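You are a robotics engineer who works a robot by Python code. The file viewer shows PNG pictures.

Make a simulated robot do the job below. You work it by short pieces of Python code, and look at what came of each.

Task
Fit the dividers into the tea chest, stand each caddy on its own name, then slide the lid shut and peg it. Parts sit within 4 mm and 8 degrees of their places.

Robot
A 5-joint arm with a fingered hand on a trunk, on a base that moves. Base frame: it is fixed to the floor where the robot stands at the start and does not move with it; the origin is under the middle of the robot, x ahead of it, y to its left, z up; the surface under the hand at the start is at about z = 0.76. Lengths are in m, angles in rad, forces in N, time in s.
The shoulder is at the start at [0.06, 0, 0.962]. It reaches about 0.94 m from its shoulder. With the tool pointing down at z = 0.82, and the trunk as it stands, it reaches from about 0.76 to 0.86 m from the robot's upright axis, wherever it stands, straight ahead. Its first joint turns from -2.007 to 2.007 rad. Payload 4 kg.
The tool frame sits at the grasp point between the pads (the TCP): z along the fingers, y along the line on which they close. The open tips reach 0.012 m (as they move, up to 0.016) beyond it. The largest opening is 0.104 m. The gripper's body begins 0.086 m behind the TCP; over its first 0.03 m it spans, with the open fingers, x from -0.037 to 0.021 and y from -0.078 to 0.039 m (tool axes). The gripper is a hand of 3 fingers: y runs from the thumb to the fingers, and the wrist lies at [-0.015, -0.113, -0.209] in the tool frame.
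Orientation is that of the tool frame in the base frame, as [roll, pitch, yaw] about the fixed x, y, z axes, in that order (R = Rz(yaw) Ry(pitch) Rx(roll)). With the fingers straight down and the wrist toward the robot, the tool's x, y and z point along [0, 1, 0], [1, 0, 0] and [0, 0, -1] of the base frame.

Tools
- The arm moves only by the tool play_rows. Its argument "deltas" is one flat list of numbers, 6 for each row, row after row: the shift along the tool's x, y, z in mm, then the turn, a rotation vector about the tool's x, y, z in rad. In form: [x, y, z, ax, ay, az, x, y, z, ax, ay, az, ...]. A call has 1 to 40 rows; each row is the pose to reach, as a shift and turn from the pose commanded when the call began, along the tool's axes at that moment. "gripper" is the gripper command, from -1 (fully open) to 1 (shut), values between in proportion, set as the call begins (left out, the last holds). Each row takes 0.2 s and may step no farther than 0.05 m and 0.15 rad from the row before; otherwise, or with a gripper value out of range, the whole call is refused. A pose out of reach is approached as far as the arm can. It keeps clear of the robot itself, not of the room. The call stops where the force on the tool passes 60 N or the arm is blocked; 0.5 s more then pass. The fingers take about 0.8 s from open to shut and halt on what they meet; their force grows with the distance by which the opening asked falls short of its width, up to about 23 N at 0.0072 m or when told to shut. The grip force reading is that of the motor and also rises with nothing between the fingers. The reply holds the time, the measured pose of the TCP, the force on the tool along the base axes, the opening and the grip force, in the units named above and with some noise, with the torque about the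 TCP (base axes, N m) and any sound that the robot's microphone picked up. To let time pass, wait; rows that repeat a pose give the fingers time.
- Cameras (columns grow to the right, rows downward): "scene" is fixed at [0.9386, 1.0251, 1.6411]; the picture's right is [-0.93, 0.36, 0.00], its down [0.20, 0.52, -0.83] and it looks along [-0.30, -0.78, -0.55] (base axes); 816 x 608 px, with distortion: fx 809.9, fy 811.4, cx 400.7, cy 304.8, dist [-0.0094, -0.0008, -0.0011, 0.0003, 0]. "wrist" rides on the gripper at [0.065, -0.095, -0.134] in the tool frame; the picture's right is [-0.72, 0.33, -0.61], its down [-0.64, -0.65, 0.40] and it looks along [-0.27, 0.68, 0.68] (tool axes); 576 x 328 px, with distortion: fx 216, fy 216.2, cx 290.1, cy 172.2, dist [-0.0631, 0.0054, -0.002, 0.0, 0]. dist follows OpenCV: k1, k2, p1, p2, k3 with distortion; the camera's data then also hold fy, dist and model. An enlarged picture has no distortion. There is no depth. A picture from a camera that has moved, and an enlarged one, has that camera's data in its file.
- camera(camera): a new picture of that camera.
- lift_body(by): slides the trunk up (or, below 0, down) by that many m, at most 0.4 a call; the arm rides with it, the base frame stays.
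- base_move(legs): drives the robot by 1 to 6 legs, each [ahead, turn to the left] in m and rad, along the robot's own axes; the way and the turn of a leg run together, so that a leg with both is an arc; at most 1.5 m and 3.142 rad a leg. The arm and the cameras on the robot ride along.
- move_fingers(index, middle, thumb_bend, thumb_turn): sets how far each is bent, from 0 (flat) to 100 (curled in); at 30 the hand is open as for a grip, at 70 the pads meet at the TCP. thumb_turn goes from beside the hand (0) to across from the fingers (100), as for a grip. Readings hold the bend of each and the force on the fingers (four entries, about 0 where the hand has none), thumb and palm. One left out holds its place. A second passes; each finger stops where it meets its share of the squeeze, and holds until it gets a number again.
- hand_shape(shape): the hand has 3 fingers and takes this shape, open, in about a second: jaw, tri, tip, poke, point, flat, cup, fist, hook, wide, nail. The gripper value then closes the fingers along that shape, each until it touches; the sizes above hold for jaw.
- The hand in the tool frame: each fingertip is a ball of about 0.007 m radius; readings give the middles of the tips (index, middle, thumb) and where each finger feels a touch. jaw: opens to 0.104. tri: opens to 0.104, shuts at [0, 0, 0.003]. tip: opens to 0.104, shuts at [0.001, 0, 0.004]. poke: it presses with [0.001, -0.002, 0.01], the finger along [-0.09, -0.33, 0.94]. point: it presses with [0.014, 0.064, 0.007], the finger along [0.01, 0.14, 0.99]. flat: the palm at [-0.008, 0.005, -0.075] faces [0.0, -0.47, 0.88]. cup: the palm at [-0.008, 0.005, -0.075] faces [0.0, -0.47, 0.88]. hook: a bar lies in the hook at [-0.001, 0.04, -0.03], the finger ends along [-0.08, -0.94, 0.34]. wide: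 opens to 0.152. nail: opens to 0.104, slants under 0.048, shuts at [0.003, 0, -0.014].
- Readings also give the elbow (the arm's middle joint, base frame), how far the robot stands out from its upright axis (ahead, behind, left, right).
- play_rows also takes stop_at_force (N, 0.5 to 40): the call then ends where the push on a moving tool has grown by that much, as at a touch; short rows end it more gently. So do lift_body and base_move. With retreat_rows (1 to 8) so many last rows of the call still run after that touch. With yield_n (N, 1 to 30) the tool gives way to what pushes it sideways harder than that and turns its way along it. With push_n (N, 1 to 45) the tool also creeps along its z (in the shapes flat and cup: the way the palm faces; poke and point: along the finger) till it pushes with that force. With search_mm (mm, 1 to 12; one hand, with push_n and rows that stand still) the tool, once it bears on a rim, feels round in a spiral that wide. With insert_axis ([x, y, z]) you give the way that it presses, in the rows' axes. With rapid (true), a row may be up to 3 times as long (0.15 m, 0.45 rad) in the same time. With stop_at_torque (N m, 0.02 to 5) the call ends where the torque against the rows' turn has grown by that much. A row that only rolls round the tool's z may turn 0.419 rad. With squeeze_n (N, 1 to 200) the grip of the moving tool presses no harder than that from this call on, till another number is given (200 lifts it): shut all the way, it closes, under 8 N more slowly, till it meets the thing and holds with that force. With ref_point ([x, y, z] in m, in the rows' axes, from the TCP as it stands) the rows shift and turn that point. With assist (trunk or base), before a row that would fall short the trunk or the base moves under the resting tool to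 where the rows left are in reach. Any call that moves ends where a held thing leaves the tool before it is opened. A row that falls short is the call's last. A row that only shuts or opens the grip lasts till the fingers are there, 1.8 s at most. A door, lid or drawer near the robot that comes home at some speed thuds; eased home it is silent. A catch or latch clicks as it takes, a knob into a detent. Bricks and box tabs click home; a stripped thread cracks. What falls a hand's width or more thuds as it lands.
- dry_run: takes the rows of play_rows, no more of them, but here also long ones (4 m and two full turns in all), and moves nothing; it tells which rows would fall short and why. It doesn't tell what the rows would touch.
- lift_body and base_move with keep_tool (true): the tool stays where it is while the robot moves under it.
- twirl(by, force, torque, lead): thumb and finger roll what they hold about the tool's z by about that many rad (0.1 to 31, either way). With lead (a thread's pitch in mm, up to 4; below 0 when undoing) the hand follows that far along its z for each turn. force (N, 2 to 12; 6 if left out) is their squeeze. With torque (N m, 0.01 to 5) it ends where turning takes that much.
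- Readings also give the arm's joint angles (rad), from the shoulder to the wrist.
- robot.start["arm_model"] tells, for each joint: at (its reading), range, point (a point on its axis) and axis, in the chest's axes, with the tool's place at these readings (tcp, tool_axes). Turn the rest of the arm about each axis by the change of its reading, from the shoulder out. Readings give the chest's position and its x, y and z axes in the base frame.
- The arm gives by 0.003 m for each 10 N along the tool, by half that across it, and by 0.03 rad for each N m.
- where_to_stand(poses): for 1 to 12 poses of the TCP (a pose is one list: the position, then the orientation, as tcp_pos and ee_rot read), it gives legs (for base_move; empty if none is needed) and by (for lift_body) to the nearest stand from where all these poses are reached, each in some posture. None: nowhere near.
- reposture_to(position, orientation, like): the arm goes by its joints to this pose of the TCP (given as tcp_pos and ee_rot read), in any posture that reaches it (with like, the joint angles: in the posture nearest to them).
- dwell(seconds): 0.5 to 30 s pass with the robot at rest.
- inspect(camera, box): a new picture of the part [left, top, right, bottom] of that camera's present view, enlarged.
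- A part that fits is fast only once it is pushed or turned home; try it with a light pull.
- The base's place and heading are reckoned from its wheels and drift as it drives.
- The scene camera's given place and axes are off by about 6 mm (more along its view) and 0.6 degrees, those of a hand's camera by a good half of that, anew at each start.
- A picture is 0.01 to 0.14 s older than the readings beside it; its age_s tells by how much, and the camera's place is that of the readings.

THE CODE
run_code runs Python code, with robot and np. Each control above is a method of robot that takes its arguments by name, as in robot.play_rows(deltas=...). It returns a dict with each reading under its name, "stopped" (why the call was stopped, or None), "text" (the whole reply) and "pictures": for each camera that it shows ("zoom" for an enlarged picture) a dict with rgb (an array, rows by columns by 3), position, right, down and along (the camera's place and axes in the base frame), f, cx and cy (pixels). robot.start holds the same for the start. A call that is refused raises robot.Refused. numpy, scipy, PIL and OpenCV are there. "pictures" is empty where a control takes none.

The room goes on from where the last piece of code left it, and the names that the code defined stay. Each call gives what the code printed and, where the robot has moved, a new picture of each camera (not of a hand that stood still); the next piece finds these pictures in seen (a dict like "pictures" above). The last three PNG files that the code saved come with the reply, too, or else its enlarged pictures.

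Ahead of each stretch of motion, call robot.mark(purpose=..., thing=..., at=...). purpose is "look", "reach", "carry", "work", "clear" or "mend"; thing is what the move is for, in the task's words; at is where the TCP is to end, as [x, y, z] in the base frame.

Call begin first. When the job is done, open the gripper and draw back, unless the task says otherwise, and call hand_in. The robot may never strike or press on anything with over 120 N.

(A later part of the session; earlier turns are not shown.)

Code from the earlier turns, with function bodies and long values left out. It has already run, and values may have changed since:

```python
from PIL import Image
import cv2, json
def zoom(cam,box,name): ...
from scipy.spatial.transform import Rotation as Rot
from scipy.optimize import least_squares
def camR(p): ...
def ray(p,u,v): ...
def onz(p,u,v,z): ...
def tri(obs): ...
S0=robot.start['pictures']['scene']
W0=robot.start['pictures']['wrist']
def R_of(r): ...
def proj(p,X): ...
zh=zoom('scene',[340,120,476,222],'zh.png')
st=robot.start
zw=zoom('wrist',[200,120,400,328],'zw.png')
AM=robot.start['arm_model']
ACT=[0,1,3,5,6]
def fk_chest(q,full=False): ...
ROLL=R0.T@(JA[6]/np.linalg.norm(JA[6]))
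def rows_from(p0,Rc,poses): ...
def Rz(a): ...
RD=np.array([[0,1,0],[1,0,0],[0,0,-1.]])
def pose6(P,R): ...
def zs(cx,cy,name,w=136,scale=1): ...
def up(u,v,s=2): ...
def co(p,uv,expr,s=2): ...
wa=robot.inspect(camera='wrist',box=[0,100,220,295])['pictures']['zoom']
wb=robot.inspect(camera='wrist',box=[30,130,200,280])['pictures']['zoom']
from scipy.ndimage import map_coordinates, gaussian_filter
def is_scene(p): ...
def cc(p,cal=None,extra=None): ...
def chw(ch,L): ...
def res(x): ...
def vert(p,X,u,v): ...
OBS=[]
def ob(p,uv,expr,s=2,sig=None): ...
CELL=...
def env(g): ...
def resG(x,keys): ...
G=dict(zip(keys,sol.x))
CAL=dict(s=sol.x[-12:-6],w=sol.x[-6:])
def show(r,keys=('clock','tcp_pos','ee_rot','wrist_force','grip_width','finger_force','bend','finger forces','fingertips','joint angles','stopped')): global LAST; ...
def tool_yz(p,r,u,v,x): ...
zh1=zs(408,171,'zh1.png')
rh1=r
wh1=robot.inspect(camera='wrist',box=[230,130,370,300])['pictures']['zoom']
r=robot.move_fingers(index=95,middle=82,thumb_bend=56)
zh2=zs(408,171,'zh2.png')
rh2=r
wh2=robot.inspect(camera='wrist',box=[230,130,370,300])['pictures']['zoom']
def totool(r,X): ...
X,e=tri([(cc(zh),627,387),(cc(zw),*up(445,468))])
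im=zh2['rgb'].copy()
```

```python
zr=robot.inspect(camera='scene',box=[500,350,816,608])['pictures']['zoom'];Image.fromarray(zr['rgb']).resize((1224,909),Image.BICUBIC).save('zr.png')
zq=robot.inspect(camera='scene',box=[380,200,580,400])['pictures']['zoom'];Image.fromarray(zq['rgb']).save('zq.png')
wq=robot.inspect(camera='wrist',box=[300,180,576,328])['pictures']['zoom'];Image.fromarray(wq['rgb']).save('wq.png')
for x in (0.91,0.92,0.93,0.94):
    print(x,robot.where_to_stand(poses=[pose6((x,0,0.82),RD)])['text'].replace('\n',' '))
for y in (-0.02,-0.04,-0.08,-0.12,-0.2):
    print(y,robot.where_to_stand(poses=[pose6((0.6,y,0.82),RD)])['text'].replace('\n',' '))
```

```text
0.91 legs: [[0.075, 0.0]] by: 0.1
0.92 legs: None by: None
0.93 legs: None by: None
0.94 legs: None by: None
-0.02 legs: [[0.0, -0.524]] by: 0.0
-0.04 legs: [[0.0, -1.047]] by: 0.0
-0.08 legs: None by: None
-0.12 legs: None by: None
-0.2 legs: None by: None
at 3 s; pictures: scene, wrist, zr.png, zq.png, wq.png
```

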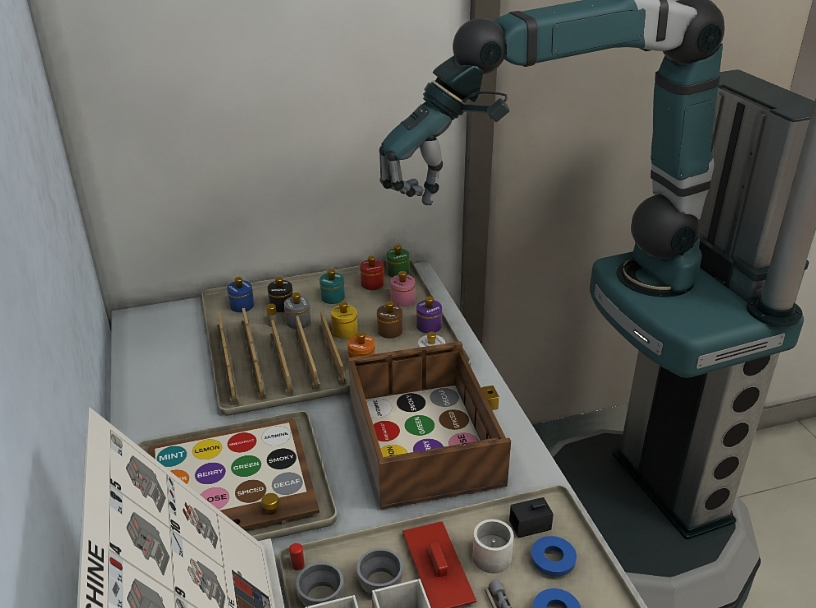

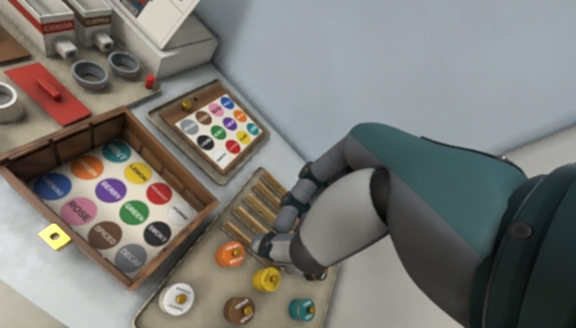

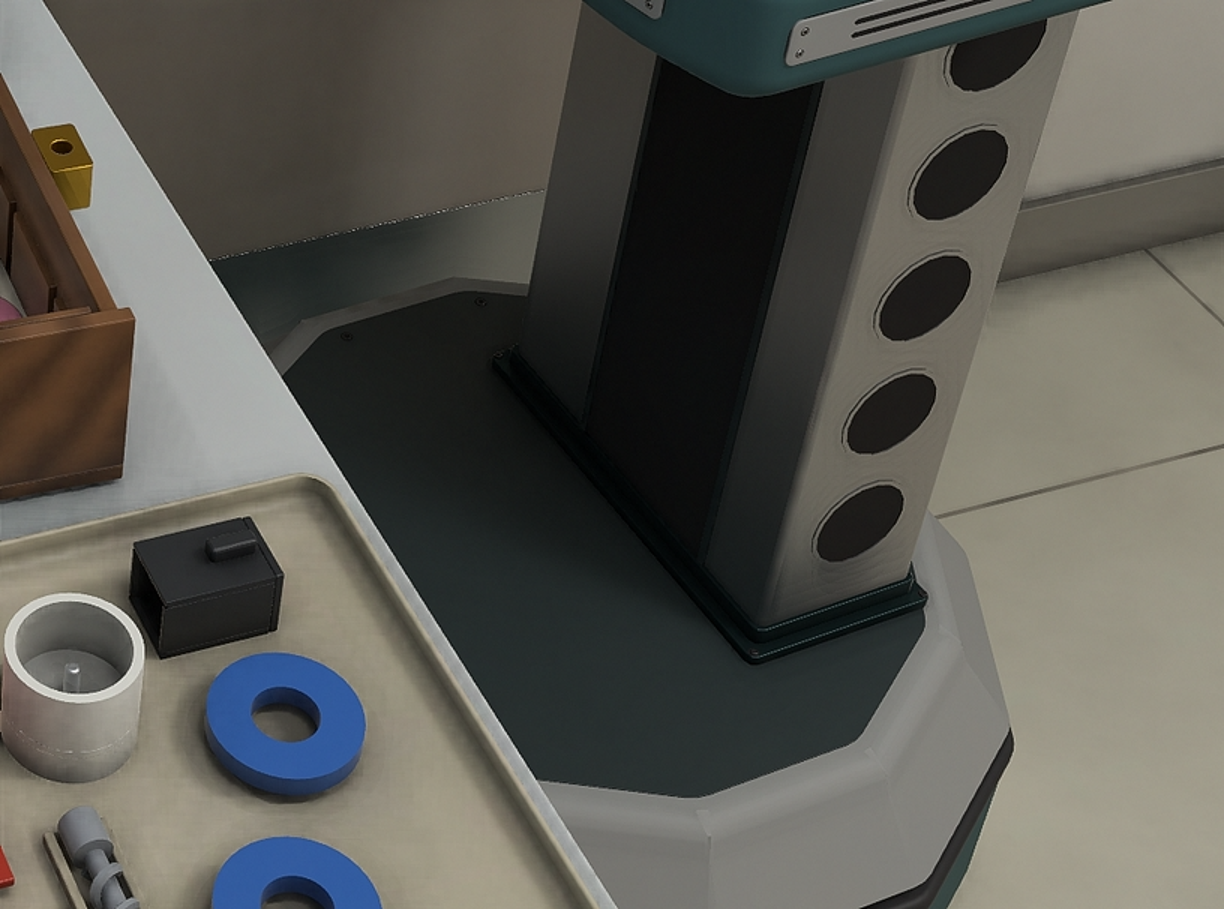

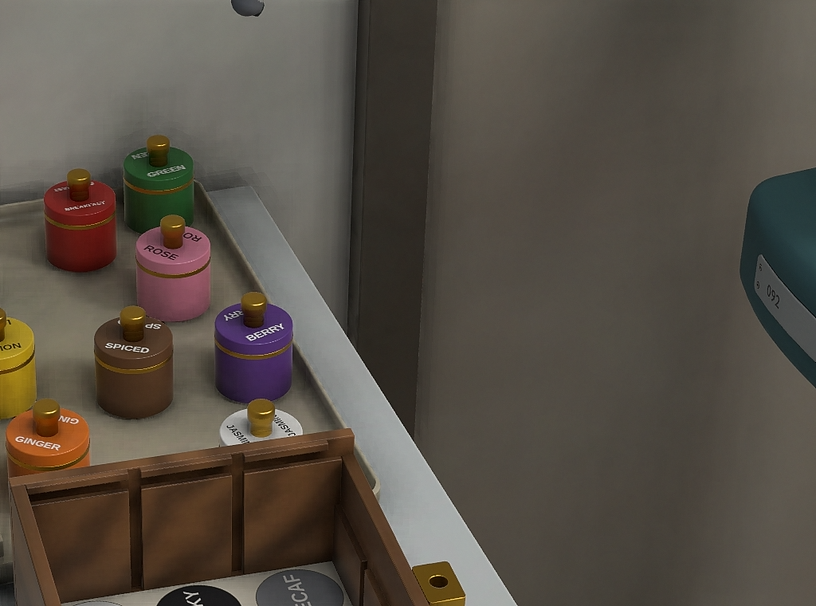

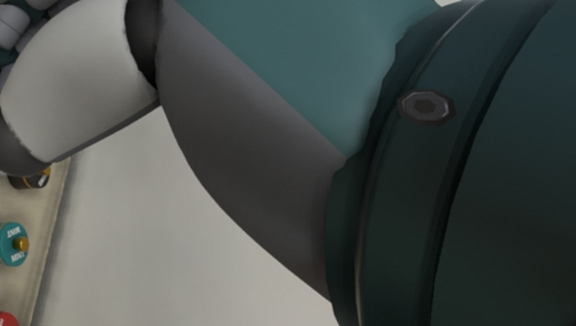

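```python
TH=np.radians(-5.3)
def tf(X): return Rz(-TH)@np.array(X)
for n,uv,z in [('skirt bottom',(1000,281),0),('skirt bottom',(1223,233),0),('door bottom',(215,261),0.0),('door bottom',(540,191),0.0),('tile',(940,517),0),('tile',(1223,451),0)]:
    X=onz(cc(zr),*up(*uv,1.5),z);print(n,X,tf(X))
for z in (0.2,0.25,0.3):
    print(z,[np.round(onz(cc(zr),*up(*uv,1.5),z)[:2],3) for uv in [(283,375),(322,333),(462,292),(540,781),(700,797),(862,738),(925,630),(1012,732),(930,880),(302,320),(455,278)]])
for uv in [(1040,255),(1100,340)]: pass
# wall corner (vertical line) seen by both cameras
print(tf(onz(cc(S0),112,312,0.763)),tf(onz(cc(zq),250,187,0.763)))
for v in (130,): print(tf(onz(cc(W0),218,62,0.763)))
```

```text
skirt bottom [-0.6641 -0.2854  0.    ] [-0.6349 -0.3455  0.    ]
skirt bottom [-0.883 -0.264  0.   ] [-0.8548 -0.3444  0.    ]
door bottom [-0.0632 -0.5504  0.    ] [-0.012  -0.5539  0.    ]
door bottom [-0.372  -0.5262  0.    ] [-0.3218 -0.5583  0.    ]
tile [-0.4369 -0.0895  0.    ] [-0.4268 -0.1295  0.    ]
tile [-0.6889 -0.0646  0.    ] [-0.68   -0.1279  0.    ]
0.2 [array([ 0.073, -0.234]), array([ 0.025, -0.261]), array([-0.093, -0.261]), array([0.103, 0.131]), array([0.02 , 0.176]), array([-0.1  ,  0.176]), array([-0.194,  0.121]), array([-0.189,  0.206]), array([-0.069,  0.274]), array([ 0.031, -0.278]), array([-0.097, -0.276])]
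0.25 [array([ 0.103, -0.19 ]), array([ 0.057, -0.216]), array([-0.057, -0.217]), array([0.132, 0.162]), array([0.052, 0.206]), array([-0.064,  0.206]), array([-0.154,  0.153]), array([-0.15 ,  0.234]), array([-0.034,  0.3  ]), array([ 0.063, -0.233]), array([-0.061, -0.231])]
0.3 [array([ 0.133, -0.146]), array([ 0.089, -0.172]), array([-0.021, -0.172]), array([0.161, 0.193]), array([0.084, 0.235]), array([-0.028,  0.235]), array([-0.115,  0.184]), array([-0.11 ,  0.263]), array([0.001, 0.326]), array([ 0.095, -0.188]), array([-0.025, -0.186])]
[ 1.0443 -0.312   0.763 ] [ 0.3966 -0.3195  0.763 ]
[1.0685 0.3882 0.763 ]
at 3 s; pictures: none, as the robot has not moved
```

```python
def chest_T(r=None):
    r=r or LAST; A=np.array(r['chest axes']).T;u,s,vt=np.linalg.svd(A);return np.array(r['chest position']),u@vt
def fk(q,T=None,full=False):
    c,A=T or chest_T();o=fk_chest(q,full)
    if full: return c+A@o[0],A@o[1],{k:c+A@v for k,v in o[2].items()}
    return c+A@o[0],A@o[1]
LO=np.array([AM['range'][j][0] for j in ACT]);HI=np.array([AM['range'][j][1] for j in ACT])
def ik(p,R,q0=None,T=None,W=None,ref=None):
    q0=np.array(LAST['joint angles'] if q0 is None else q0,float);ref=np.zeros(3) if ref is None else np.array(ref)
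    def f(x):
        q=q0.copy();q[ACT]=x;pp,RR=fk(q,T);e=Rot.from_matrix(RR@R.T).as_rotvec()
        return np.r_[(pp+RR@ref-p-R@ref)*200,(e if W is None else W@e)]
    s=least_squares(f,np.clip(q0[ACT],LO+1e-3,HI-1e-3),bounds=(LO,HI))
    q=q0.copy();q[ACT]=s.x;pp,RR=fk(q,T)
    return q,pp,RR
def Ry(a): return Rot.from_euler('y',a).as_matrix()
def Rx(a): return Rot.from_euler('x',a).as_matrix()
def ori(yaw,beta=0.,theta=0.):
    # yaw: heading of the thumb-to-finger line; beta: lean toward wrist axis upright; theta: tilt about the pinch line
    return Rz(yaw)@Rx(theta)@Ry(beta)@RD
print(ori(0,np.radians(37))@ROLL)
robot.mark(purpose='reach',thing='long divider',at=[0.549,0.009,1.107])
r=robot.base_move(legs=[[0.04,0],[0,-1.26]],keep_tool=True);show(r);print(r['text'])
```

```text
[-0. -0. -1.]
clock: 6.0; tcp_pos: [0.5493, 0.0069, 1.1079]; ee_rot: [3.14, -0.002, 1.568]; wrist_force: [-0.7, -0.4, 1.0]; grip_width: 0.0397; finger_force: 0.0; bend: [95.0, 82.0, 45.0, 100.0]; finger forces: [0.0, 0.0, 0.1, 0.0, 0.0, 0.1]; fingertips: [[0.0039, -0.0129, -0.0503], [-0.0102, -0.0114, -0.0211], [0.0046, -0.0275, 0.0029]]; joint angles: [-0.152, -0.166, 0.0, 1.803, 0.0, 0.855, 0.003]; stopped: None
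clock: 6.0
tcp_pos: [0.5493, 0.0069, 1.1079]
ee_rot: [3.14, -0.002, 1.568]
wrist_force: [-0.7, -0.4, 1.0]
torque: [-0.01, 0.0, -0.01]
grip_width: 0.0397
finger_force: 0.0
shape: fingers
bend: [95.0, 82.0, 45.0, 100.0]
finger forces: [0.0, 0.0, 0.1, 0.0, 0.0, 0.1]
fingertips: [[0.0039, -0.0129, -0.0503], [-0.0102, -0.0114, -0.0211], [0.0046, -0.0275, 0.0029]]
joint angles: [-0.152, -0.166, 0.0, 1.803, 0.0, 0.855, 0.003]
elbow: [0.0797, -0.0101, 1.3037]
trunk travel left (down, up): [-0.475, 0.515]
robot x, y, heading: [0.0394, 0.0035, -0.151]
stands out: [0.548, 0.286, 0.326, 0.326]
chest position: [0.0398, -0.0002, 0.961]
chest axes: [[0.9884, -0.152, 0.0], [0.152, 0.9884, -0.0001], [0.0, 0.0001, 1.0]]
cut short: leg 2
at 6 s; pictures: scene, wrist
```

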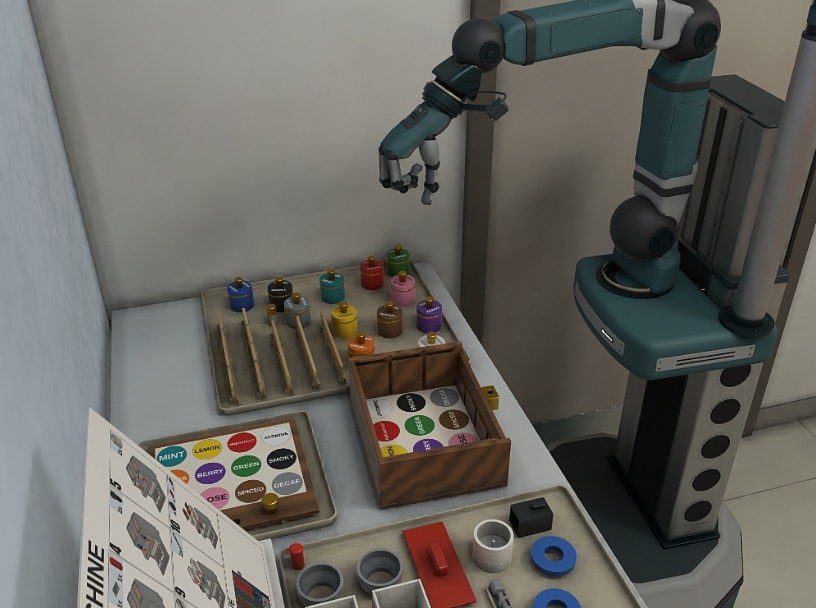

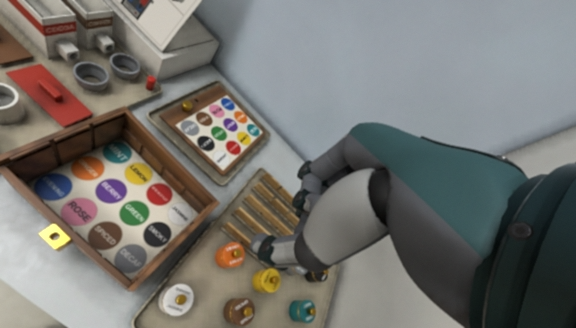

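```python
import re,time
def tips_dry(d):
    t=robot.dry_run(deltas=[float(x) for x in d])['text']
    return np.array(json.loads(re.search(r'base frame\): (\[\[.*?\]\])',t).group(1)))
t0=time.time()
a0=tips_dry([0]*6);ax=tips_dry([2000,0,0,0,0,0]);ay=tips_dry([0,2000,0,0,0,0])
ex=(ax-a0).mean(0)/2;ey=(ay-a0).mean(0)/2;Rc=np.array([ex,ey,np.cross(ex,ey)]).T
print(time.time()-t0,Rot.from_matrix(Rc).as_euler('xyz'),(a0-np.array(LAST['fingertips'])@Rc.T),fk(LAST['joint angles'])[0],Rot.from_matrix(fk(LAST['joint angles'])[1]).as_euler('xyz'))
```

```text
Traceback (most recent call last):
  File "code19", line 7, in <module>
    a0=tips_dry([0]*6);ax=tips_dry([2000,0,0,0,0,0]);ay=tips_dry([0,2000,0,0,0,0])
                          ~~~~~~~~^^^^^^^^^^^^^^^^^^
  File "code19", line 4, in tips_dry
    t=robot.dry_run(deltas=[float(x) for x in d])['text']
      ~~~~~~~~~~~~~^^^^^^^^^^^^^^^^^^^^^^^^^^^^^^
Refused: 2000.0 is not a number from -1500 to 1500
at 6 s; pictures: scene, wrist
```

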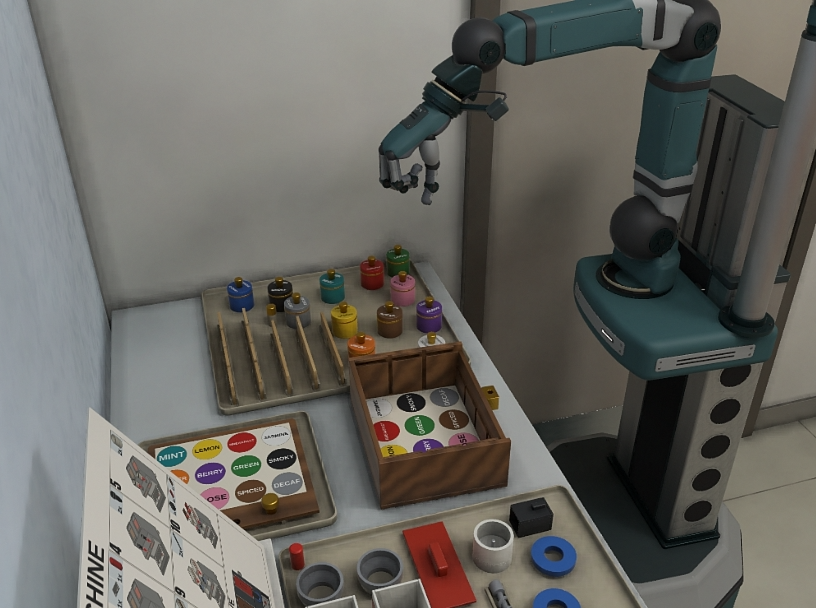

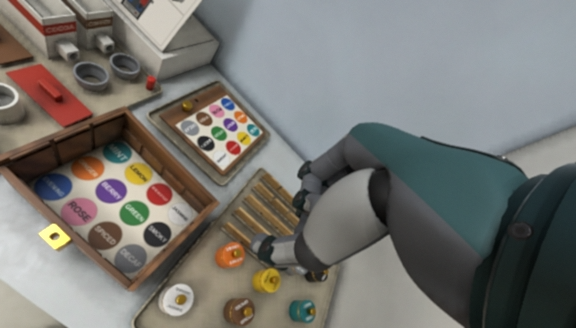

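```python
def sync(verbose=True):
    global CP,CR
    a0=tips_dry([0]*6);ax=tips_dry([1400,0,0,0,0,0]);ay=tips_dry([0,1400,0,0,0,0])
    ex=(ax-a0).mean(0);ey=(ay-a0).mean(0);ex/=np.linalg.norm(ex);ey/=np.linalg.norm(ey)
    u,s,vt=np.linalg.svd(np.array([ex,ey,np.cross(ex,ey)]).T);CR=u@vt
    acc=[]
    for k in range(4):
        d=CR.T@np.ones(3)*(k/4)
        acc.append(tips_dry(list(d)+[0,0,0])-k/4*0.001)
    CP=(np.mean(acc,0)-np.array(LAST['fingertips'])@CR.T).mean(0)
    if verbose: print('cmd',CP,Rot.from_matrix(CR).as_euler('xyz'),'meas',LAST['tcp_pos'],LAST['ee_rot'])
def plan(vias,v=0.04,w=0.12,blend=0.03,acc=0.014,W=None,ref=None,vend=None):
    # vias: poses after the commanded one; returns rows that the five joints can take
    ref=np.zeros(3) if ref is None else np.array(ref)
    P=[CP+CR@ref]+[np.array(p,float)+R@ref for p,R in vias];Rs=[CR]+[R for p,R in vias]
    seg=[max(np.linalg.norm(P[i+1]-P[i]),np.linalg.norm(Rot.from_matrix(Rs[i].T@Rs[i+1]).as_rotvec())*v/w,1e-6) for i in range(len(P)-1)]
    S=np.r_[0,np.cumsum(seg)]
    def lin(s):
        i=min(max(np.searchsorted(S,s)-1,0),len(seg)-1);t=(s-S[i])/seg[i]
        return P[i]+(P[i+1]-P[i])*t,Rs[i]@Rot.from_rotvec(Rot.from_matrix(Rs[i].T@Rs[i+1]).as_rotvec()*t).as_matrix()
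    def at(s):
        for i in range(1,len(P)-1):
            b=min(blend,seg[i-1]/2,seg[i]/2)
            if abs(s-S[i])<b:
                t=(s-S[i]+b)/(2*b);pa,Ra=lin(S[i]-b*(1-t));pb,Rb=lin(S[i]+b*t)
                return pa+(pb-pa)*t,Ra@Rot.from_rotvec(Rot.from_matrix(Ra.T@Rb).as_rotvec()*t).as_matrix()
        return lin(s)
    L=S[-1];ss=np.linspace(0,L,400);dec=vend or acc
    vv=np.minimum(v,np.minimum(np.sqrt(2*acc*ss+(acc/2)**2),np.sqrt(2*dec*(L-ss)+(dec/2)**2)))
    tt=np.r_[0,np.cumsum(np.diff(ss)/((vv[1:]+vv[:-1])/2))];n=max(int(np.ceil(tt[-1])),1)
    out=[];q=None;worst=0
    for s in np.interp(np.arange(1,n+1)/n*tt[-1],tt,ss):
        p,R=at(s);q,pp,RR=ik(p-R@ref,R,q,W=W,ref=ref);worst=max(worst,np.linalg.norm(pp+RR@ref-p));out.append((p-RR@ref,RR,q))
    if worst>0.002: print('reach short by',worst)
    return out
def run(rows,quiet=False,hold=0,**kw):
    global CP,CR
    rows=list(rows)+[rows[-1]]*hold
    for i in range(0,len(rows),40):
        part=rows[i:i+40]
        r=robot.play_rows(deltas=rows_from(CP,CR,[(p,R) for p,R,*_ in part]),**kw)
        CP,CR=np.array(part[-1][0]),part[-1][1]
        show(r,('clock','tcp_pos','ee_rot','wrist_force','grip_width','finger_force','stopped') if not quiet else ('clock','stopped'))
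        extra=[l for l in r['text'].split('\n') if l.split(':')[0] not in robot.start and not l.startswith('mean force')]
        if extra: print('   ',extra)
        if r['stopped'] or any('short' in l for l in extra): sync();break
    return r
def go(vias,gripper=None,hold=0,quiet=False,pk={},**kw):
    if gripper is not None: kw['gripper']=gripper
    return run(plan(vias,**pk),quiet,hold,**kw)
def gv(w): return float(np.clip(1-w/0.052,-1,1))
B37=np.arctan2(ROLL[1],ROLL[2])
sync()
robot.mark(purpose='reach',thing='long divider',at=[0.66,-0.03,0.97])
r=go([((0.66,-0.03,0.97),ori(0,B37))],gripper=gv(0.026))
show(r,('bend','fingertips','joint angles','chest position','robot x, y, heading'))
V1=robot.camera(camera='wrist')['pictures']['wrist'];V1z=robot.inspect(camera='wrist',box=[0,40,280,300])['pictures']['zoom'];rV1=r
zV1=zs(345,215,'zV1.png')
r=robot.base_move(legs=[[0,-1.11]],keep_tool=True);show(r);print(r['text'].split('\n')[-5:])
```

```text
cmd [0.5506 0.0058 1.1073] [ 3.1387 -0.0021  1.5672] meas [0.5493, 0.0069, 1.1079] [3.14, -0.002, 1.568]
clock: 8.1; tcp_pos: [0.6592, -0.0305, 0.9703]; ee_rot: [-2.498, -0.001, 1.569]; wrist_force: [-0.9, -0.2, -0.4]; grip_width: 0.0256; finger_force: 0.1; stopped: None
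    ["joints allow a turn about the tool's z of: [0.0, 0.0]"]
bend: [59.0, 60.0, 60.0, 100.0]; fingertips: [[0.0066, 0.0203, 0.0045], [-0.011, 0.0202, 0.0036], [0.0004, -0.0212, 0.0031]]; joint angles: [-0.091, 0.668, 0.0, 1.004, 0.0, 1.468, -0.061]; chest position: [0.0399, -0.0002, 0.961]; robot x, y, heading: [0.0394, 0.0035, -0.151]
clock: 17.9; tcp_pos: [0.6558, -0.0695, 0.9706]; ee_rot: [-2.491, 0.0, 1.508]; wrist_force: [0.9, -0.5, 0.4]; grip_width: 0.0256; finger_force: 0.0; bend: [59.0, 60.0, 60.0, 100.0]; finger forces: [0.0, 0.0, 0.0, 0.0, 0.1, 0.1]; fingertips: [[0.0066, 0.0203, 0.0045], [-0.011, 0.0202, 0.0036], [0.0004, -0.0212, 0.0031]]; joint angles: [-1.279, 0.874, 0.0, 0.648, 0.0, 1.623, 0.017]; stopped: None
['trunk travel left (down, up): [-0.475, 0.515]', 'robot x, y, heading: [0.0407, 0.0015, -1.326]', 'stands out: [0.29, 0.286, 0.664, 0.326]', 'chest position: [0.04, -0.0001, 0.961]', 'chest axes: [[0.2432, -0.97, 0.0001], [0.97, 0.2432, -0.0001], [0.0001, 0.0001, 1.0]]']
at 18 s; pictures: scene, wrist, zV1.png
```

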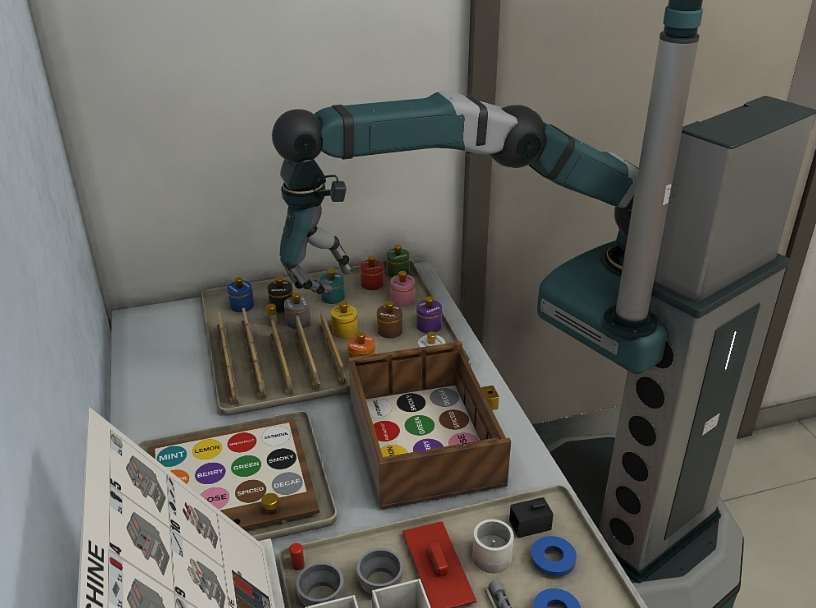

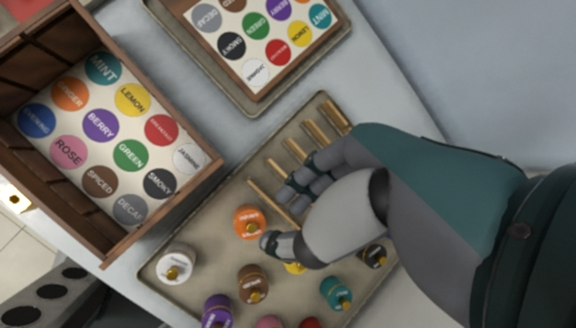

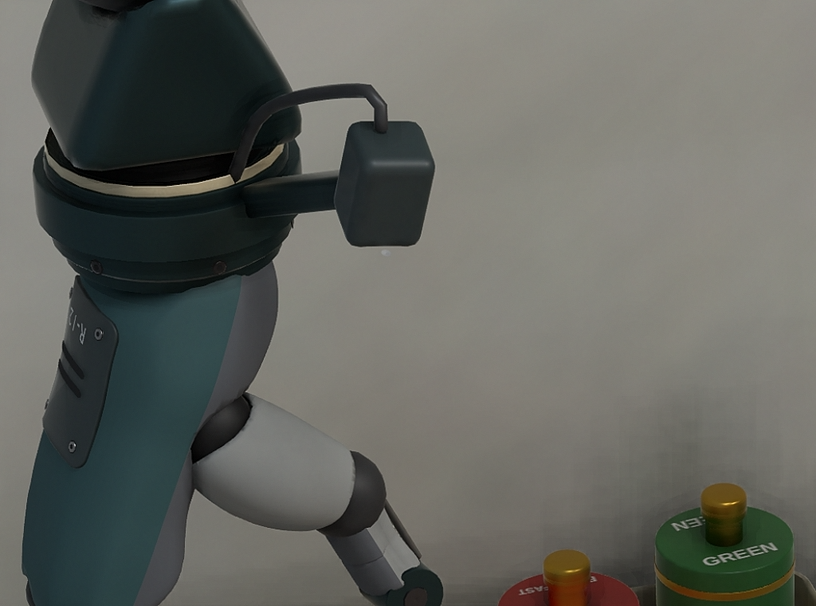

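```python
def cap(box=None,cam='wrist'):
    p=robot.inspect(camera=cam,box=[int(b) for b in box])['pictures']['zoom'] if box is not None else robot.camera(camera=cam)['pictures'][cam]
    p['ep']=EP;return p
EP=2;ODO={0:np.zeros(3),1:np.zeros(3),2:np.zeros(3)};ODOC={0:np.zeros(2),1:np.array([0.04,0]),2:np.array([0.04,0])}
def odo_T(ep,o=None):
    o=ODO[ep] if o is None else o;R=Rz(o[2]);c=np.r_[ODOC[ep],0];return R,c-R@c+np.r_[o[:2],0]
def cw(p,cal=None,o=None,extra=None):
    # camera in the fixed world frame
    if p.get('cor'): return p
    q=cc(p,cal,extra)
    if not is_scene(p):
        R,t=odo_T(p.get('ep',0),o);q['position']=R@q['position']+t
        for k in ('right','down','along'): q[k]=R@q[k]
    return q
def samp(p,uv,sig=0.7):
    key='g%.1f'%sig
    if key not in p: p[key]=np.stack([gaussian_filter(p['rgb'][...,c].astype(float),sig) for c in range(3)])
    return np.stack([map_coordinates(p[key][c],[uv[...,1],uv[...,0]],order=1,cval=np.nan) for c in range(3)],-1)
def find_circle(p,X,rho,search=0.005,minfrac=0.6):
    q=cw(p);X=np.array(X,float);ang=np.linspace(0,2*np.pi,72,endpoint=False);d=np.stack([np.cos(ang),np.sin(ang),0*ang],1)
    for it,sr in enumerate((search,search/2,0.0015)):
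        rr=rho+np.linspace(-sr,sr,41);pts=X+d[:,None]*rr[None,:,None]
        if ((X-q['position'])@q['along'])<0.03: return None
        I=samp(p,proj(q,pts.reshape(-1,3)).reshape(72,41,2));g=np.linalg.norm(np.gradient(I,axis=1),axis=2)
        ok=~np.isnan(g).any(1)
        if ok.sum()<72*minfrac: return None
        g=np.nan_to_num(g);gm=g.max(1,keepdims=True)+1e-9;wt=np.clip(g/gm-0.6,0,None);k=g.argmax(1);wt*=np.abs(np.arange(41)[None]-k[:,None])<8
        re_=(wt*rr).sum(1)/(wt.sum(1)+1e-9)
        s=least_squares(lambda a:(re_[ok]-a[2]-d[ok,:2]@a[:2]),[0,0,rho],loss='cauchy',f_scale=0.0003,x_scale=1e-3)
        X=X+np.r_[s.x[:2],0];inl=np.abs(s.fun)<0.0006
    if inl.sum()<72*minfrac or abs(s.x[2]-rho)>0.0012: return None
    return proj(q,X)[0],X,s.x[2]
def circles(p,add=True,which='CL',search=0.005,skip=()):
    E=env(G);out=[]
    for fr,pk,rho in (('C','p',0.0241),('L','lp',0.0225)):
        if fr not in which: continue
        for n,(a,b) in CELL.items():
            if (fr,n) in skip: continue
            X=E[fr](a*G[pk],b*G[pk],0);f=find_circle(p,X,rho,search)
            if f is not None:
                out.append((fr,n,np.round((f[1]-X)[:2]*1000,1),round(f[2]*1000,1)))
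                if add: es=f'{fr}({a}*{pk},{b}*{pk},0)';OBS.append((p,f[0],compile(es,'e','eval'),es,0.5))
    return out
V1['ep']=1;V1z['ep']=1
V2z=cap([0,20,240,270]);V2l=cap([150,0,370,120]);rV2=LAST
for p in (wb,V1z,V2z,V2l): print(circles(p,add=False,search=0.007))
Image.fromarray(np.vstack([V1z['rgb'],V2z['rgb']])).resize((1152,1304),Image.BICUBIC).save('v12.png')
zV2=zs(320,262,'zV2.png')
```

```text
[('C', 'mint', array([ 0.7, -0.3]), np.float64(23.7)), ('C', 'lemon', array([ 0.7, -0.3]), np.float64(24.1)), ('C', 'breakfast', array([ 0.6, -0.4]), np.float64(23.6)), ('C', 'jasmine', array([ 0.6, -0.4]), np.float64(22.9)), ('C', 'ginger', array([ 0.7, -0.3]), np.float64(23.9)), ('C', 'berry', array([ 0.6, -0.2]), np.float64(23.7)), ('C', 'green', array([ 0.6, -0.2]), np.float64(23.7)), ('C', 'smoky', array([ 0.5, -0.3]), np.float64(23.6)), ('C', 'evening', array([ 0.8, -0.2]), np.float64(23.8)), ('C', 'rose', array([ 0.8, -0.1]), np.float64(24.1)), ('C', 'spiced', array([ 0.7, -0.2]), np.float64(23.8)), ('C', 'decaf', array([ 0.6, -0.2]), np.float64(24.1)), ('L', 'breakfast', array([ 0.6, -0.1]), np.float64(21.7)), ('L', 'smoky', array([ 0.6, -0.1]), np.float64(21.7))]
[('C', 'mint', array([ 0.9, -3.3]), np.float64(23.8)), ('C', 'lemon', array([ 0.5, -3.4]), np.float64(24.2)), ('C', 'breakfast', array([-0.1, -3.4]), np.float64(23.6)), ('C', 'ginger', array([ 0.6, -2.9]), np.float64(23.9)), ('C', 'berry', array([ 0.2, -2.9]), np.float64(23.7)), ('C', 'green', array([-0.1, -2.9]), np.float64(23.7)), ('C', 'smoky', array([-0.6, -3.1]), np.float64(23.6)), ('C', 'evening', array([ 0.5, -2.4]), np.float64(23.8)), ('C', 'rose', array([ 0.1, -2.4]), np.float64(24.3)), ('C', 'spiced', array([-0.3, -2.5]), np.float64(23.8)), ('C', 'decaf', array([-0.7, -2.8]), np.float64(24.0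)), ('L', 'lemon', array([ 0.1, -5. ]), np.float64(22.1)), ('L', 'breakfast', array([ 0.1, -4.6]), np.float64(21.8)), ('L', 'green', array([ 0.5, -4.5]), np.float64(22.0)), ('L', 'smoky', array([ 0.5, -4.1]), np.float64(21.7))]
[('L', 'smoky', array([3.9, 0.4]), np.float64(21.3))]
[]
at 18 s; pictures: v12.png, zV2.png
```

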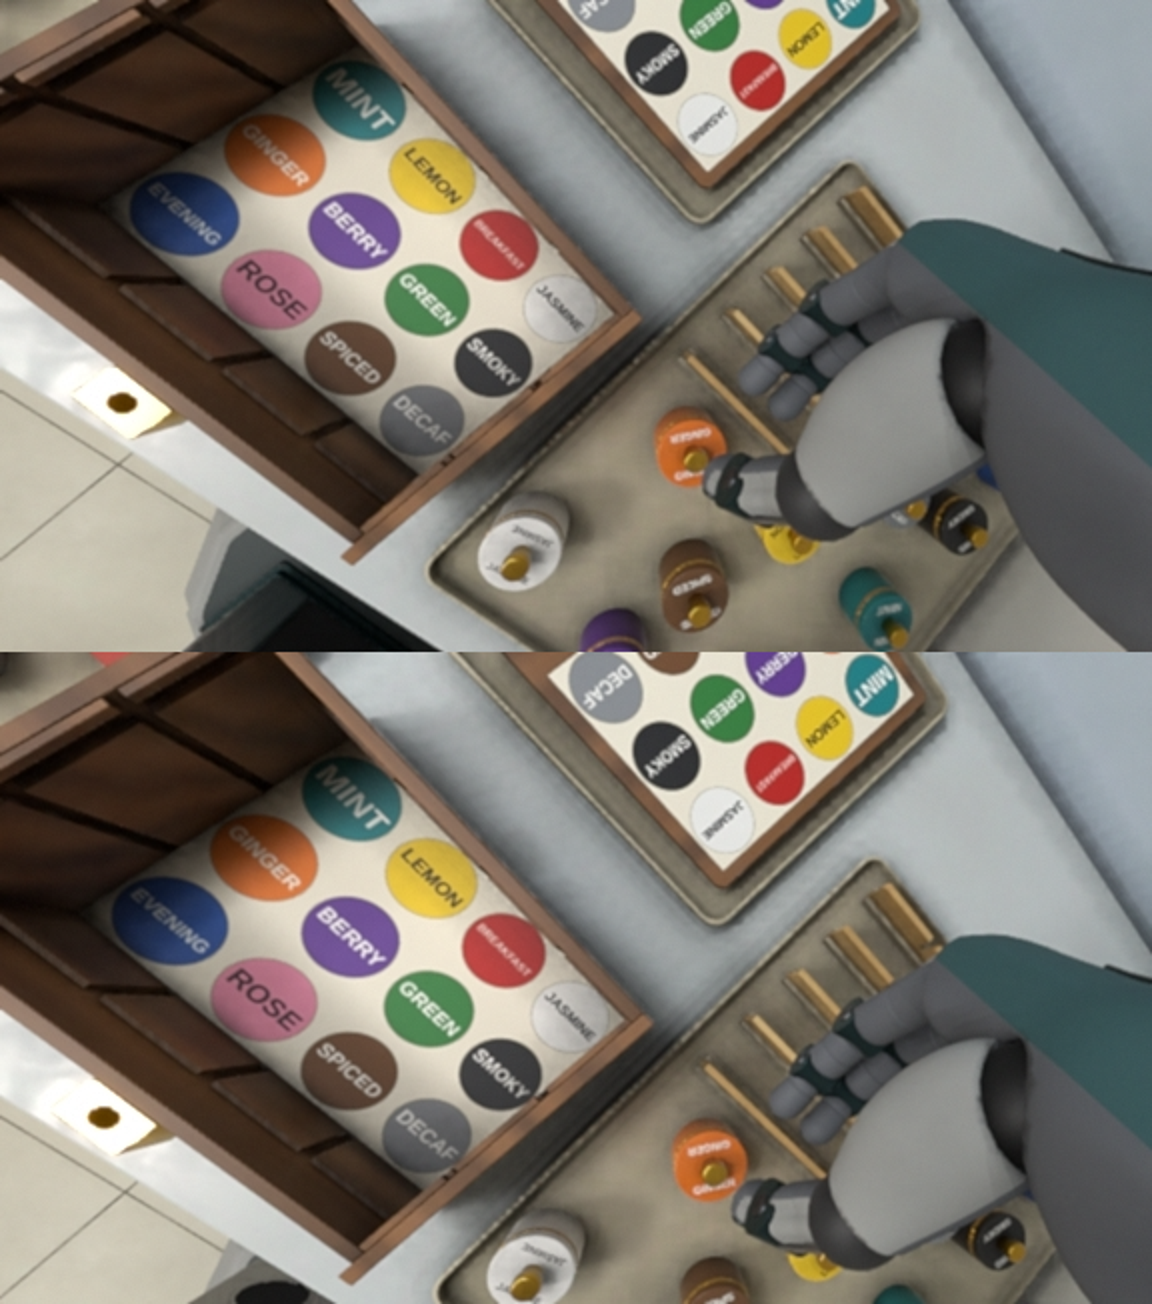

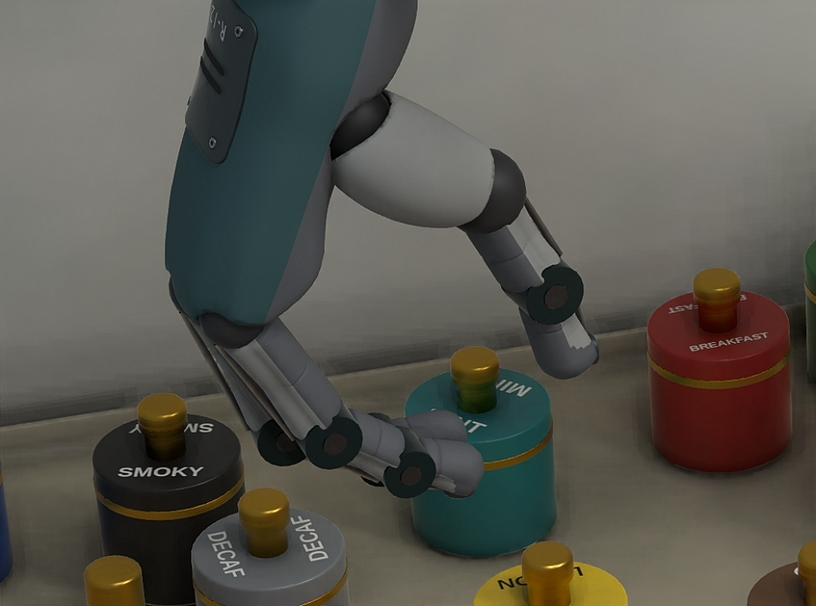

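```python
from scipy.signal import fftconvolve
RHO=dict(C=0.0237,L=0.0218)
def coarse(p,fr='C',rng=0.03):
    q=cw(p);E=env(G);pk='p' if fr=='C' else 'lp';n=int((rng+0.026)/0.001);ax=np.arange(-n,n+1)*0.001
    gx,gy=np.meshgrid(ax,ax,indexing='ij');m=26;k=np.arange(-m,m+1);kx,ky=np.meshgrid(k,k,indexing='ij');ring=np.exp(-(np.hypot(kx,ky)-RHO[fr]*1000)**2/4)
    tot=0
    for a,b in CELL.values():
        X=E[fr](a*G[pk],b*G[pk],0);I=samp(p,proj(q,(X+np.stack([gx,gy,0*gx],-1)).reshape(-1,3)).reshape(len(ax),len(ax),2))
        g=np.nan_to_num(np.sqrt((np.gradient(I,axis=0)**2+np.gradient(I,axis=1)**2).sum(2)))
        tot=tot+fftconvolve(np.minimum(g,30),ring,'valid')
    i,j=np.unravel_index(tot.argmax(),tot.shape);return (np.array([i,j])-(tot.shape[0]-1)/2)*0.001
def circles(p,add=True,which='CL',search=0.004,skip=(),rng=0.025):
    E=env(G);out=[]
    for fr,pk in (('C','p'),('L','lp')):
        if fr not in which: continue
        off=np.r_[coarse(p,fr,rng),0] if rng else np.zeros(3)
        for n,(a,b) in CELL.items():
            if (fr,n) in skip: continue
            X=E[fr](a*G[pk],b*G[pk],0);f=find_circle(p,X+off,RHO[fr],search)
            if f is not None:
                out.append(f'{fr}{n[:3]} {(f[1]-X)[0]*1000:.1f},{(f[1]-X)[1]*1000:.1f} r{f[2]*1000:.1f}')
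                if add: es=f'{fr}({a}*{pk},{b}*{pk},0)';OBS.append((p,f[0],compile(es,'e','eval'),es,0.5))
    return '; '.join(out)
OBS[:]=[o for o in OBS if not ((o[0] is wb or o[0] is wa) and re.search(r'\*l?p',o[3]) or (o[0] is wb and o[3][:2] in ('-p','0,','p,')))]
for p in (wb,wa): p['ep']=0
print(circles(wb,which='C'));print(circles(wa,which='L'));print(circles(V1z));print(circles(V2z));print(circles(V2l,which='L'))
def tipsW(r): return np.array(r['tcp_pos'])+np.array(r['fingertips'])@R_of(r).T
def obtip(p,uv,r,i,ep,s=1,sig=4):
    X=tipsW(r)[i];es=f'O({ep},{X[0]:.5f},{X[1]:.5f},{X[2]:.5f})';OBS.append((p,np.array(up(*uv,s)),compile(es,'e','eval'),es,sig))
obtip(zV2,(566,349),rV2,2,2);obtip(zV2,(457,468),rV2,0,2)
obtip(zh2,(522,480),rh2,2,0);obtip(zh2,(474,420),rh2,0,0)
# further picks in the second overhead view
ob(V2z,(104,1117-652),'C(bu,bv,bz)',sig=1);ob(V1z,(122,402),'C(bu,bv,bz)',sig=1)
ob(V2z,(654,1022-652),'C(A+t+w,-B-t-w,H)',sig=1);ob(V1z,(642,318),'C(A+t+w,-B-t-w,H)',sig=1)
ob(V2z,(715,1173-652),'(gingerx,gingery,kz)',sig=1);ob(V1z,(696,461),'(gingerx,gingery,kz)',sig=1)
ob(V1z,(514,568),'(jasminex,jasminey,kz)',sig=1);ob(V1z,(699,617),'(spicedx,spicedy,kz)',sig=1);ob(V1z,(978,540),'(smokyx,smokyy,kz)',sig=1);ob(V2z,(1016,1253-652),'(smokyx,smokyy,kz)',sig=1)
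PN={}
def pkey(p): return tuple(np.round(np.r_[p['position'],p['along']],4))
def bundle(free=None,eps=None,freecal=True,obs=None,verbose=True):
    global G,CAL
    obs=OBS if obs is None else obs
    keys=list(G) if free is None else list(free);eps=[e for e in ODO if e>0] if eps is None else eps
    pics=sorted({pkey(o[0]) for o in obs if not is_scene(o[0])}) if freecal else []
    grp={}
    for i,o in enumerate(obs): grp.setdefault(id(o[0]),(o[0],[]))[1].append(i)
    UV=np.array([o[1] for o in obs]);SG=np.array([o[4] for o in obs])[:,None]
    def unpack(x):
        g=dict(G);g.update(zip(keys,x));k=len(keys);od=dict(ODO)
        for e in eps: od[e]=x[k:k+3];k+=3
        cal=CAL;pn=dict(PN)
        if freecal:
            cal=dict(s=x[k:k+6],w=x[k+6:k+12]);k+=12
            for q in pics: pn[q]=x[k:k+6];k+=6
        return g,od,cal,pn
    def f(x):
        g,od,cal,pn=unpack(x);e=env(g)
        def O(ep,*X): R,t=odo_T(ep,od[ep]);return R@np.array(X)+t
        e['O']=O;out=np.zeros((len(obs),2))
        for p,ii in grp.values():
            q=cw(p,cal,od[p.get('ep',0)],None if is_scene(p) else pn.get(pkey(p)))
            out[ii]=proj(q,np.array([eval(obs[i][2],{},e) for i in ii]))
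        r=[((out-UV)/SG).ravel()]
        for ep in eps: r.append(od[ep]/(np.array([.001,.001,.003]) if ep==1 else np.array([.02,.02,.04])))
        if freecal:
            r+=[cal['s']/np.array([.005,.005,.008,.008,.008,.008]),cal['w']/np.array([.003,.003,.004,.005,.005,.005])]+[pn[q]/np.array([.0007]*3+[.002]*3) for q in pics]
        r.append([(g[k]-G[k])/0.05 for k in keys])
        return np.concatenate(r)
    x0=np.concatenate([[G[k] for k in keys]]+[ODO[e] for e in eps]+([CAL['s'],CAL['w']]+[PN.get(q,np.zeros(6)) for q in pics] if freecal else []))
    sol=least_squares(f,x0,x_scale=0.001,loss='soft_l1',max_nfev=25)
    G,od,CAL,pn=unpack(sol.x);ODO.update(od);PN.update(pn)
    if verbose:
        print(', '.join(f'{k} {G[k]:.4f}' for k in keys));print(CAL if freecal else '',{e:ODO[e] for e in eps})
        print('rms',np.sqrt(np.mean(sol.fun[:2*len(obs)]**2)),[(obs[i][3],np.round(sol.fun[2*i:2*i+2],1)) for i in range(len(obs)) if np.abs(sol.fun[2*i:2*i+2]).max()>2.5])
t0=time.time();bundle();print(time.time()-t0,PN.values())
```

```text
Cmin 0.7,-0.3 r23.7; Clem 0.6,-0.3 r24.0; Cbre 0.6,-0.4 r23.6; Cjas 0.6,-0.3 r22.8; Cgin 0.7,-0.3 r23.9; Cber 0.6,-0.2 r23.7; Cgre 0.6,-0.2 r23.7; Csmo 0.5,-0.3 r23.6; Ceve 0.8,-0.2 r23.8; Cros 0.8,-0.1 r24.1; Cspi 0.7,-0.2 r23.8; Cdec 0.6,-0.2 r24.0
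Lbre 0.3,0.3 r21.2; Lgin -0.6,0.2 r21.1; Lgre 0.5,-0.0 r21.6; Lsmo 0.8,0.2 r21.4; Lspi 0.1,-0.4 r21.4; Ldec 0.9,-0.1 r22.0
Cmin 0.9,-3.3 r23.8; Clem 0.5,-3.4 r24.2; Cbre -0.1,-3.4 r23.6; Cjas -0.3,-3.7 r22.6; Cgin 0.6,-2.9 r23.9; Cber 0.2,-2.9 r23.8; Cgre -0.1,-2.9 r23.7; Csmo -0.6,-3.1 r23.6; Ceve 0.5,-2.4 r23.8; Cros 0.1,-2.4 r24.3; Cspi -0.3,-2.6 r23.8; Cdec -0.7,-2.7 r24.0; Llem 0.1,-4.9 r22.0; Lbre 0.1,-4.6 r21.8; Ljas 0.0,-4.2 r20.8; Lgre 0.5,-4.5 r22.0; Lsmo 0.5,-4.1 r21.7
Clem 6.4,-30.0 r24.2; Cbre 3.4,-29.6 r23.7; Cjas 0.8,-29.7 r23.0; Cgin 9.4,-27.3 r23.9; Cber 6.5,-26.9 r23.8; Cgre 3.6,-26.6 r23.8; Csmo 0.6,-26.3 r23.6; Ceve 9.8,-24.3 r23.8; Cros 6.9,-23.9 r24.3; Cspi 3.9,-23.6 r23.8; Cdec 0.9,-23.4 r24.0; Llem -18.6,-17.5 r20.8

cx 0.5833, cy 0.1551, yaw -0.1391, zf 0.7742, p 0.0565, A 0.0826, B 0.1110, t 0.0034, w 0.0078, s 0.0069, Hl 0.0690, H 0.0809, Hs 0.0394, Ul 0.0781, fb 0.0075, bu -0.1041, bv -0.0001, bz 0.0696, rho 0.0240, lx 0.8808, ly 0.1207, lyaw -1.6562, lz 0.7814, lp 0.0525, lB 0.1134, lF -0.1148, lK 0.0863, lt 0.0058, hu -0.1037, hv -0.0002, ku -0.0972, kv -0.0496, kh 0.0228, dz 0.8060, dh 0.0380, dyaw -0.0851, kz 0.8293, pegz 0.8069, L1x 0.8310, L1y -0.1516, L2x 0.7857, L2y -0.1476, S1x 0.7426, S1y -0.1164, S2x 0.6971, S2y -0.1125, S3x 0.6518, S3y -0.1085, lenL 0.2272, lenS 0.1704, eveningx 0.7694, eveningy -0.3272, smokyx 0.6964, smokyy -0.2990, decafx 0.6811, decafy -0.2318, mintx 0.5957, minty -0.2889, breakfastx 0.5061, breakfasty -0.3080, greenx 0.4418, greeny -0.3308, rosex 0.4703, rosey -0.2298, berryx 0.4574, berryy -0.1270, spicedx 0.5305, spicedy -0.1396, lemonx 0.6087, lemony -0.1699, gingerx 0.6095, gingery -0.0676, jasminex 0.4964, jasminey -0.0221, pegx 0.7279, pegy -0.2447
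{'s': array([-0.0049,  0.0032,  0.005 ,  0.0062, -0.009 ,  0.0084]), 'w': array([ 0.0006,  0.0015,  0.0023,  0.0036,  0.0017, -0.0014])} {1: array([-0.0004,  0.0002,  0.0051]), 2: array([-0.0015,  0.0005,  0.0473])}
rms 2.319185792859659 [('D(L2x,L2y,lenL/2,0)', array([-2.9, -0.4])), ('L(1*lp,0.5*lp,0)', array([41. ,  6.6]))]
3.7682905197143555 dict_values([array([ 0.    ,  0.0006, -0.0004, -0.0015, -0.0005,  0.0003]), array([ 0.0002, -0.0006,  0.0003,  0.0023,  0.0007,  0.0013]), array([-0.0002,  0.0001,  0.0001,  0.0001,  0.0001, -0.0008])])
at 18 s; pictures: none, as the robot has not moved
```

```python
OBS[:]=[o for o in OBS if not (o[0] is V2z and o[3].startswith('L('))]
bundle(verbose=False);print(ODO,G['zf'],G['dz'],G['L1x'],G['dyaw'],G['yaw'])
def w2o(p,R): Ro,t=odo_T(EP);return Ro.T@(np.array(p,float)-t),Ro.T@R
def o2w(p,R): Ro,t=odo_T(EP);return Ro@np.array(p,float)+t,Ro@R
def cmdW(): return o2w(CP,CR)
def measW(r=None): r=r or LAST;return o2w(r['tcp_pos'],R_of(r))
def baseW():
    c,A=chest_T();c,A=o2w(c,A);return c,np.arctan2(A[1,0],A[0,0])
def goW(vias,**kw): return go([w2o(*v) for v in vias],**kw)
def Wfree(n,wt=0.02):
    n=np.array(n,float);n/=np.linalg.norm(n);return np.eye(3)-(1-wt)*np.outer(n,n)
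def ikW(p,R,free=None,**kw):
    Ro,t=odo_T(EP);q,pp,RR=ik(*w2o(p,R),W=None if free is None else Wfree(Ro.T@np.array(free)),**kw);return (q,)+o2w(pp,RR)
def ang(R):
    # yaw, beta, theta of ori()
    M=R@RD.T;a=Rot.from_matrix(M).as_euler('ZXY');return np.degrees([a[0],a[2],a[1]])
def mark(purpose,thing,at): robot.mark(purpose=purpose,thing=thing,at=[round(float(x),4) for x in w2o(at,np.eye(3))[0]])
Z=np.array([0,0,1.]);E=env(G);sync()
nD=Rz(G['dyaw'])@np.array([1.,0,0])
pg=E['D'](G['L1x'],G['L1y'],0.030,-0.006)
q,pg_,Rg=ikW(pg,ori(G['dyaw']),free=nD);print(q,pg,pg_,ang(Rg),baseW())
q2,ph,Rh=ikW(pg+0.06*Z,Rg,free=nD);print(q2,ph,ang(Rh))
mark('reach','long divider',pg)
r=goW([(pg+0.09*Z-0.02*nD,Rg),(pg+0.04*Z,Rg),(pg,Rg)],gripper=gv(0.024),pk=dict(vend=0.006))
print(measW()[0],ang(measW()[1]),LAST['joint angles'],LAST['chest position'],LAST['fingertips'])
def zat(X,name,w=136,scale=1):
    u,v=proj(cw(S0),X)[0];p=zs(u,v,name,w,scale);p['ep']=0;return p
def wat(X,name=None,w=110,scale=1.5):
    q=cw(cap());u,v=proj(q,X)[0];h=w*328/576;u=np.clip(u,w/2,576-w/2);v=np.clip(v,h/2,328-h/2)
    p=cap([u-w/2,v-h/2,u+w/2,v+h/2])
    if name: Image.fromarray(p['rgb']).resize((int(576*scale),int(326*scale)),Image.BICUBIC).save(name)
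    return p
z_=zat(pg,'a.png');w_=wat(pg+np.array([0,0.03,0]),'b.png',220)
```

```text
{0: array([0., 0., 0.]), 1: array([-0.0004,  0.0002,  0.0048]), 2: array([-0.0014,  0.0001,  0.0485])} 0.7739036989002582 0.8056955429645642 0.8312335045562789 -0.08503465878693908 -0.1389325140577145
cmd [ 0.6552 -0.0699  0.9705] [-2.4926  0.0001  1.5084] meas [0.6558, -0.0695, 0.9706] [-2.491, 0.0, 1.508]
[-1.1755  1.0929  0.      0.7947  0.      0.6082 -0.0202] [ 0.8338 -0.1219  0.7997] [ 0.8338 -0.1219  0.7997] [-4.8723  0.     -0.7002] (array([0.0386, 0.    , 0.961 ]), np.float64(-1.276642461332381))
[-1.1755  1.0423  0.      0.7203  0.      0.7332 -0.0202] [ 0.8338 -0.1219  0.8597] [-4.8723  0.     -0.7005]
clock: 20.7; tcp_pos: [0.8273, -0.1598, 0.7998]; ee_rot: [3.14, 0.015, 1.44]; wrist_force: [0.3, 1.3, -0.2]; grip_width: 0.0242; finger_force: 0.0; stopped: None
    ["joints allow a turn about the tool's z of: [0.0, 0.0]"]
[ 0.8328 -0.1213  0.7998] [-4.7155 -0.0913 -0.8594] [-1.175, 1.091, 0.0, 0.801, 0.0, 0.602, -0.023] [0.0401, -0.0002, 0.961] [[0.0054, 0.0183, 0.0034], [-0.0109, 0.0194, 0.0037], [0.0005, -0.0198, 0.0026]]
at 21 s; pictures: scene, wrist, a.png, b.png
```

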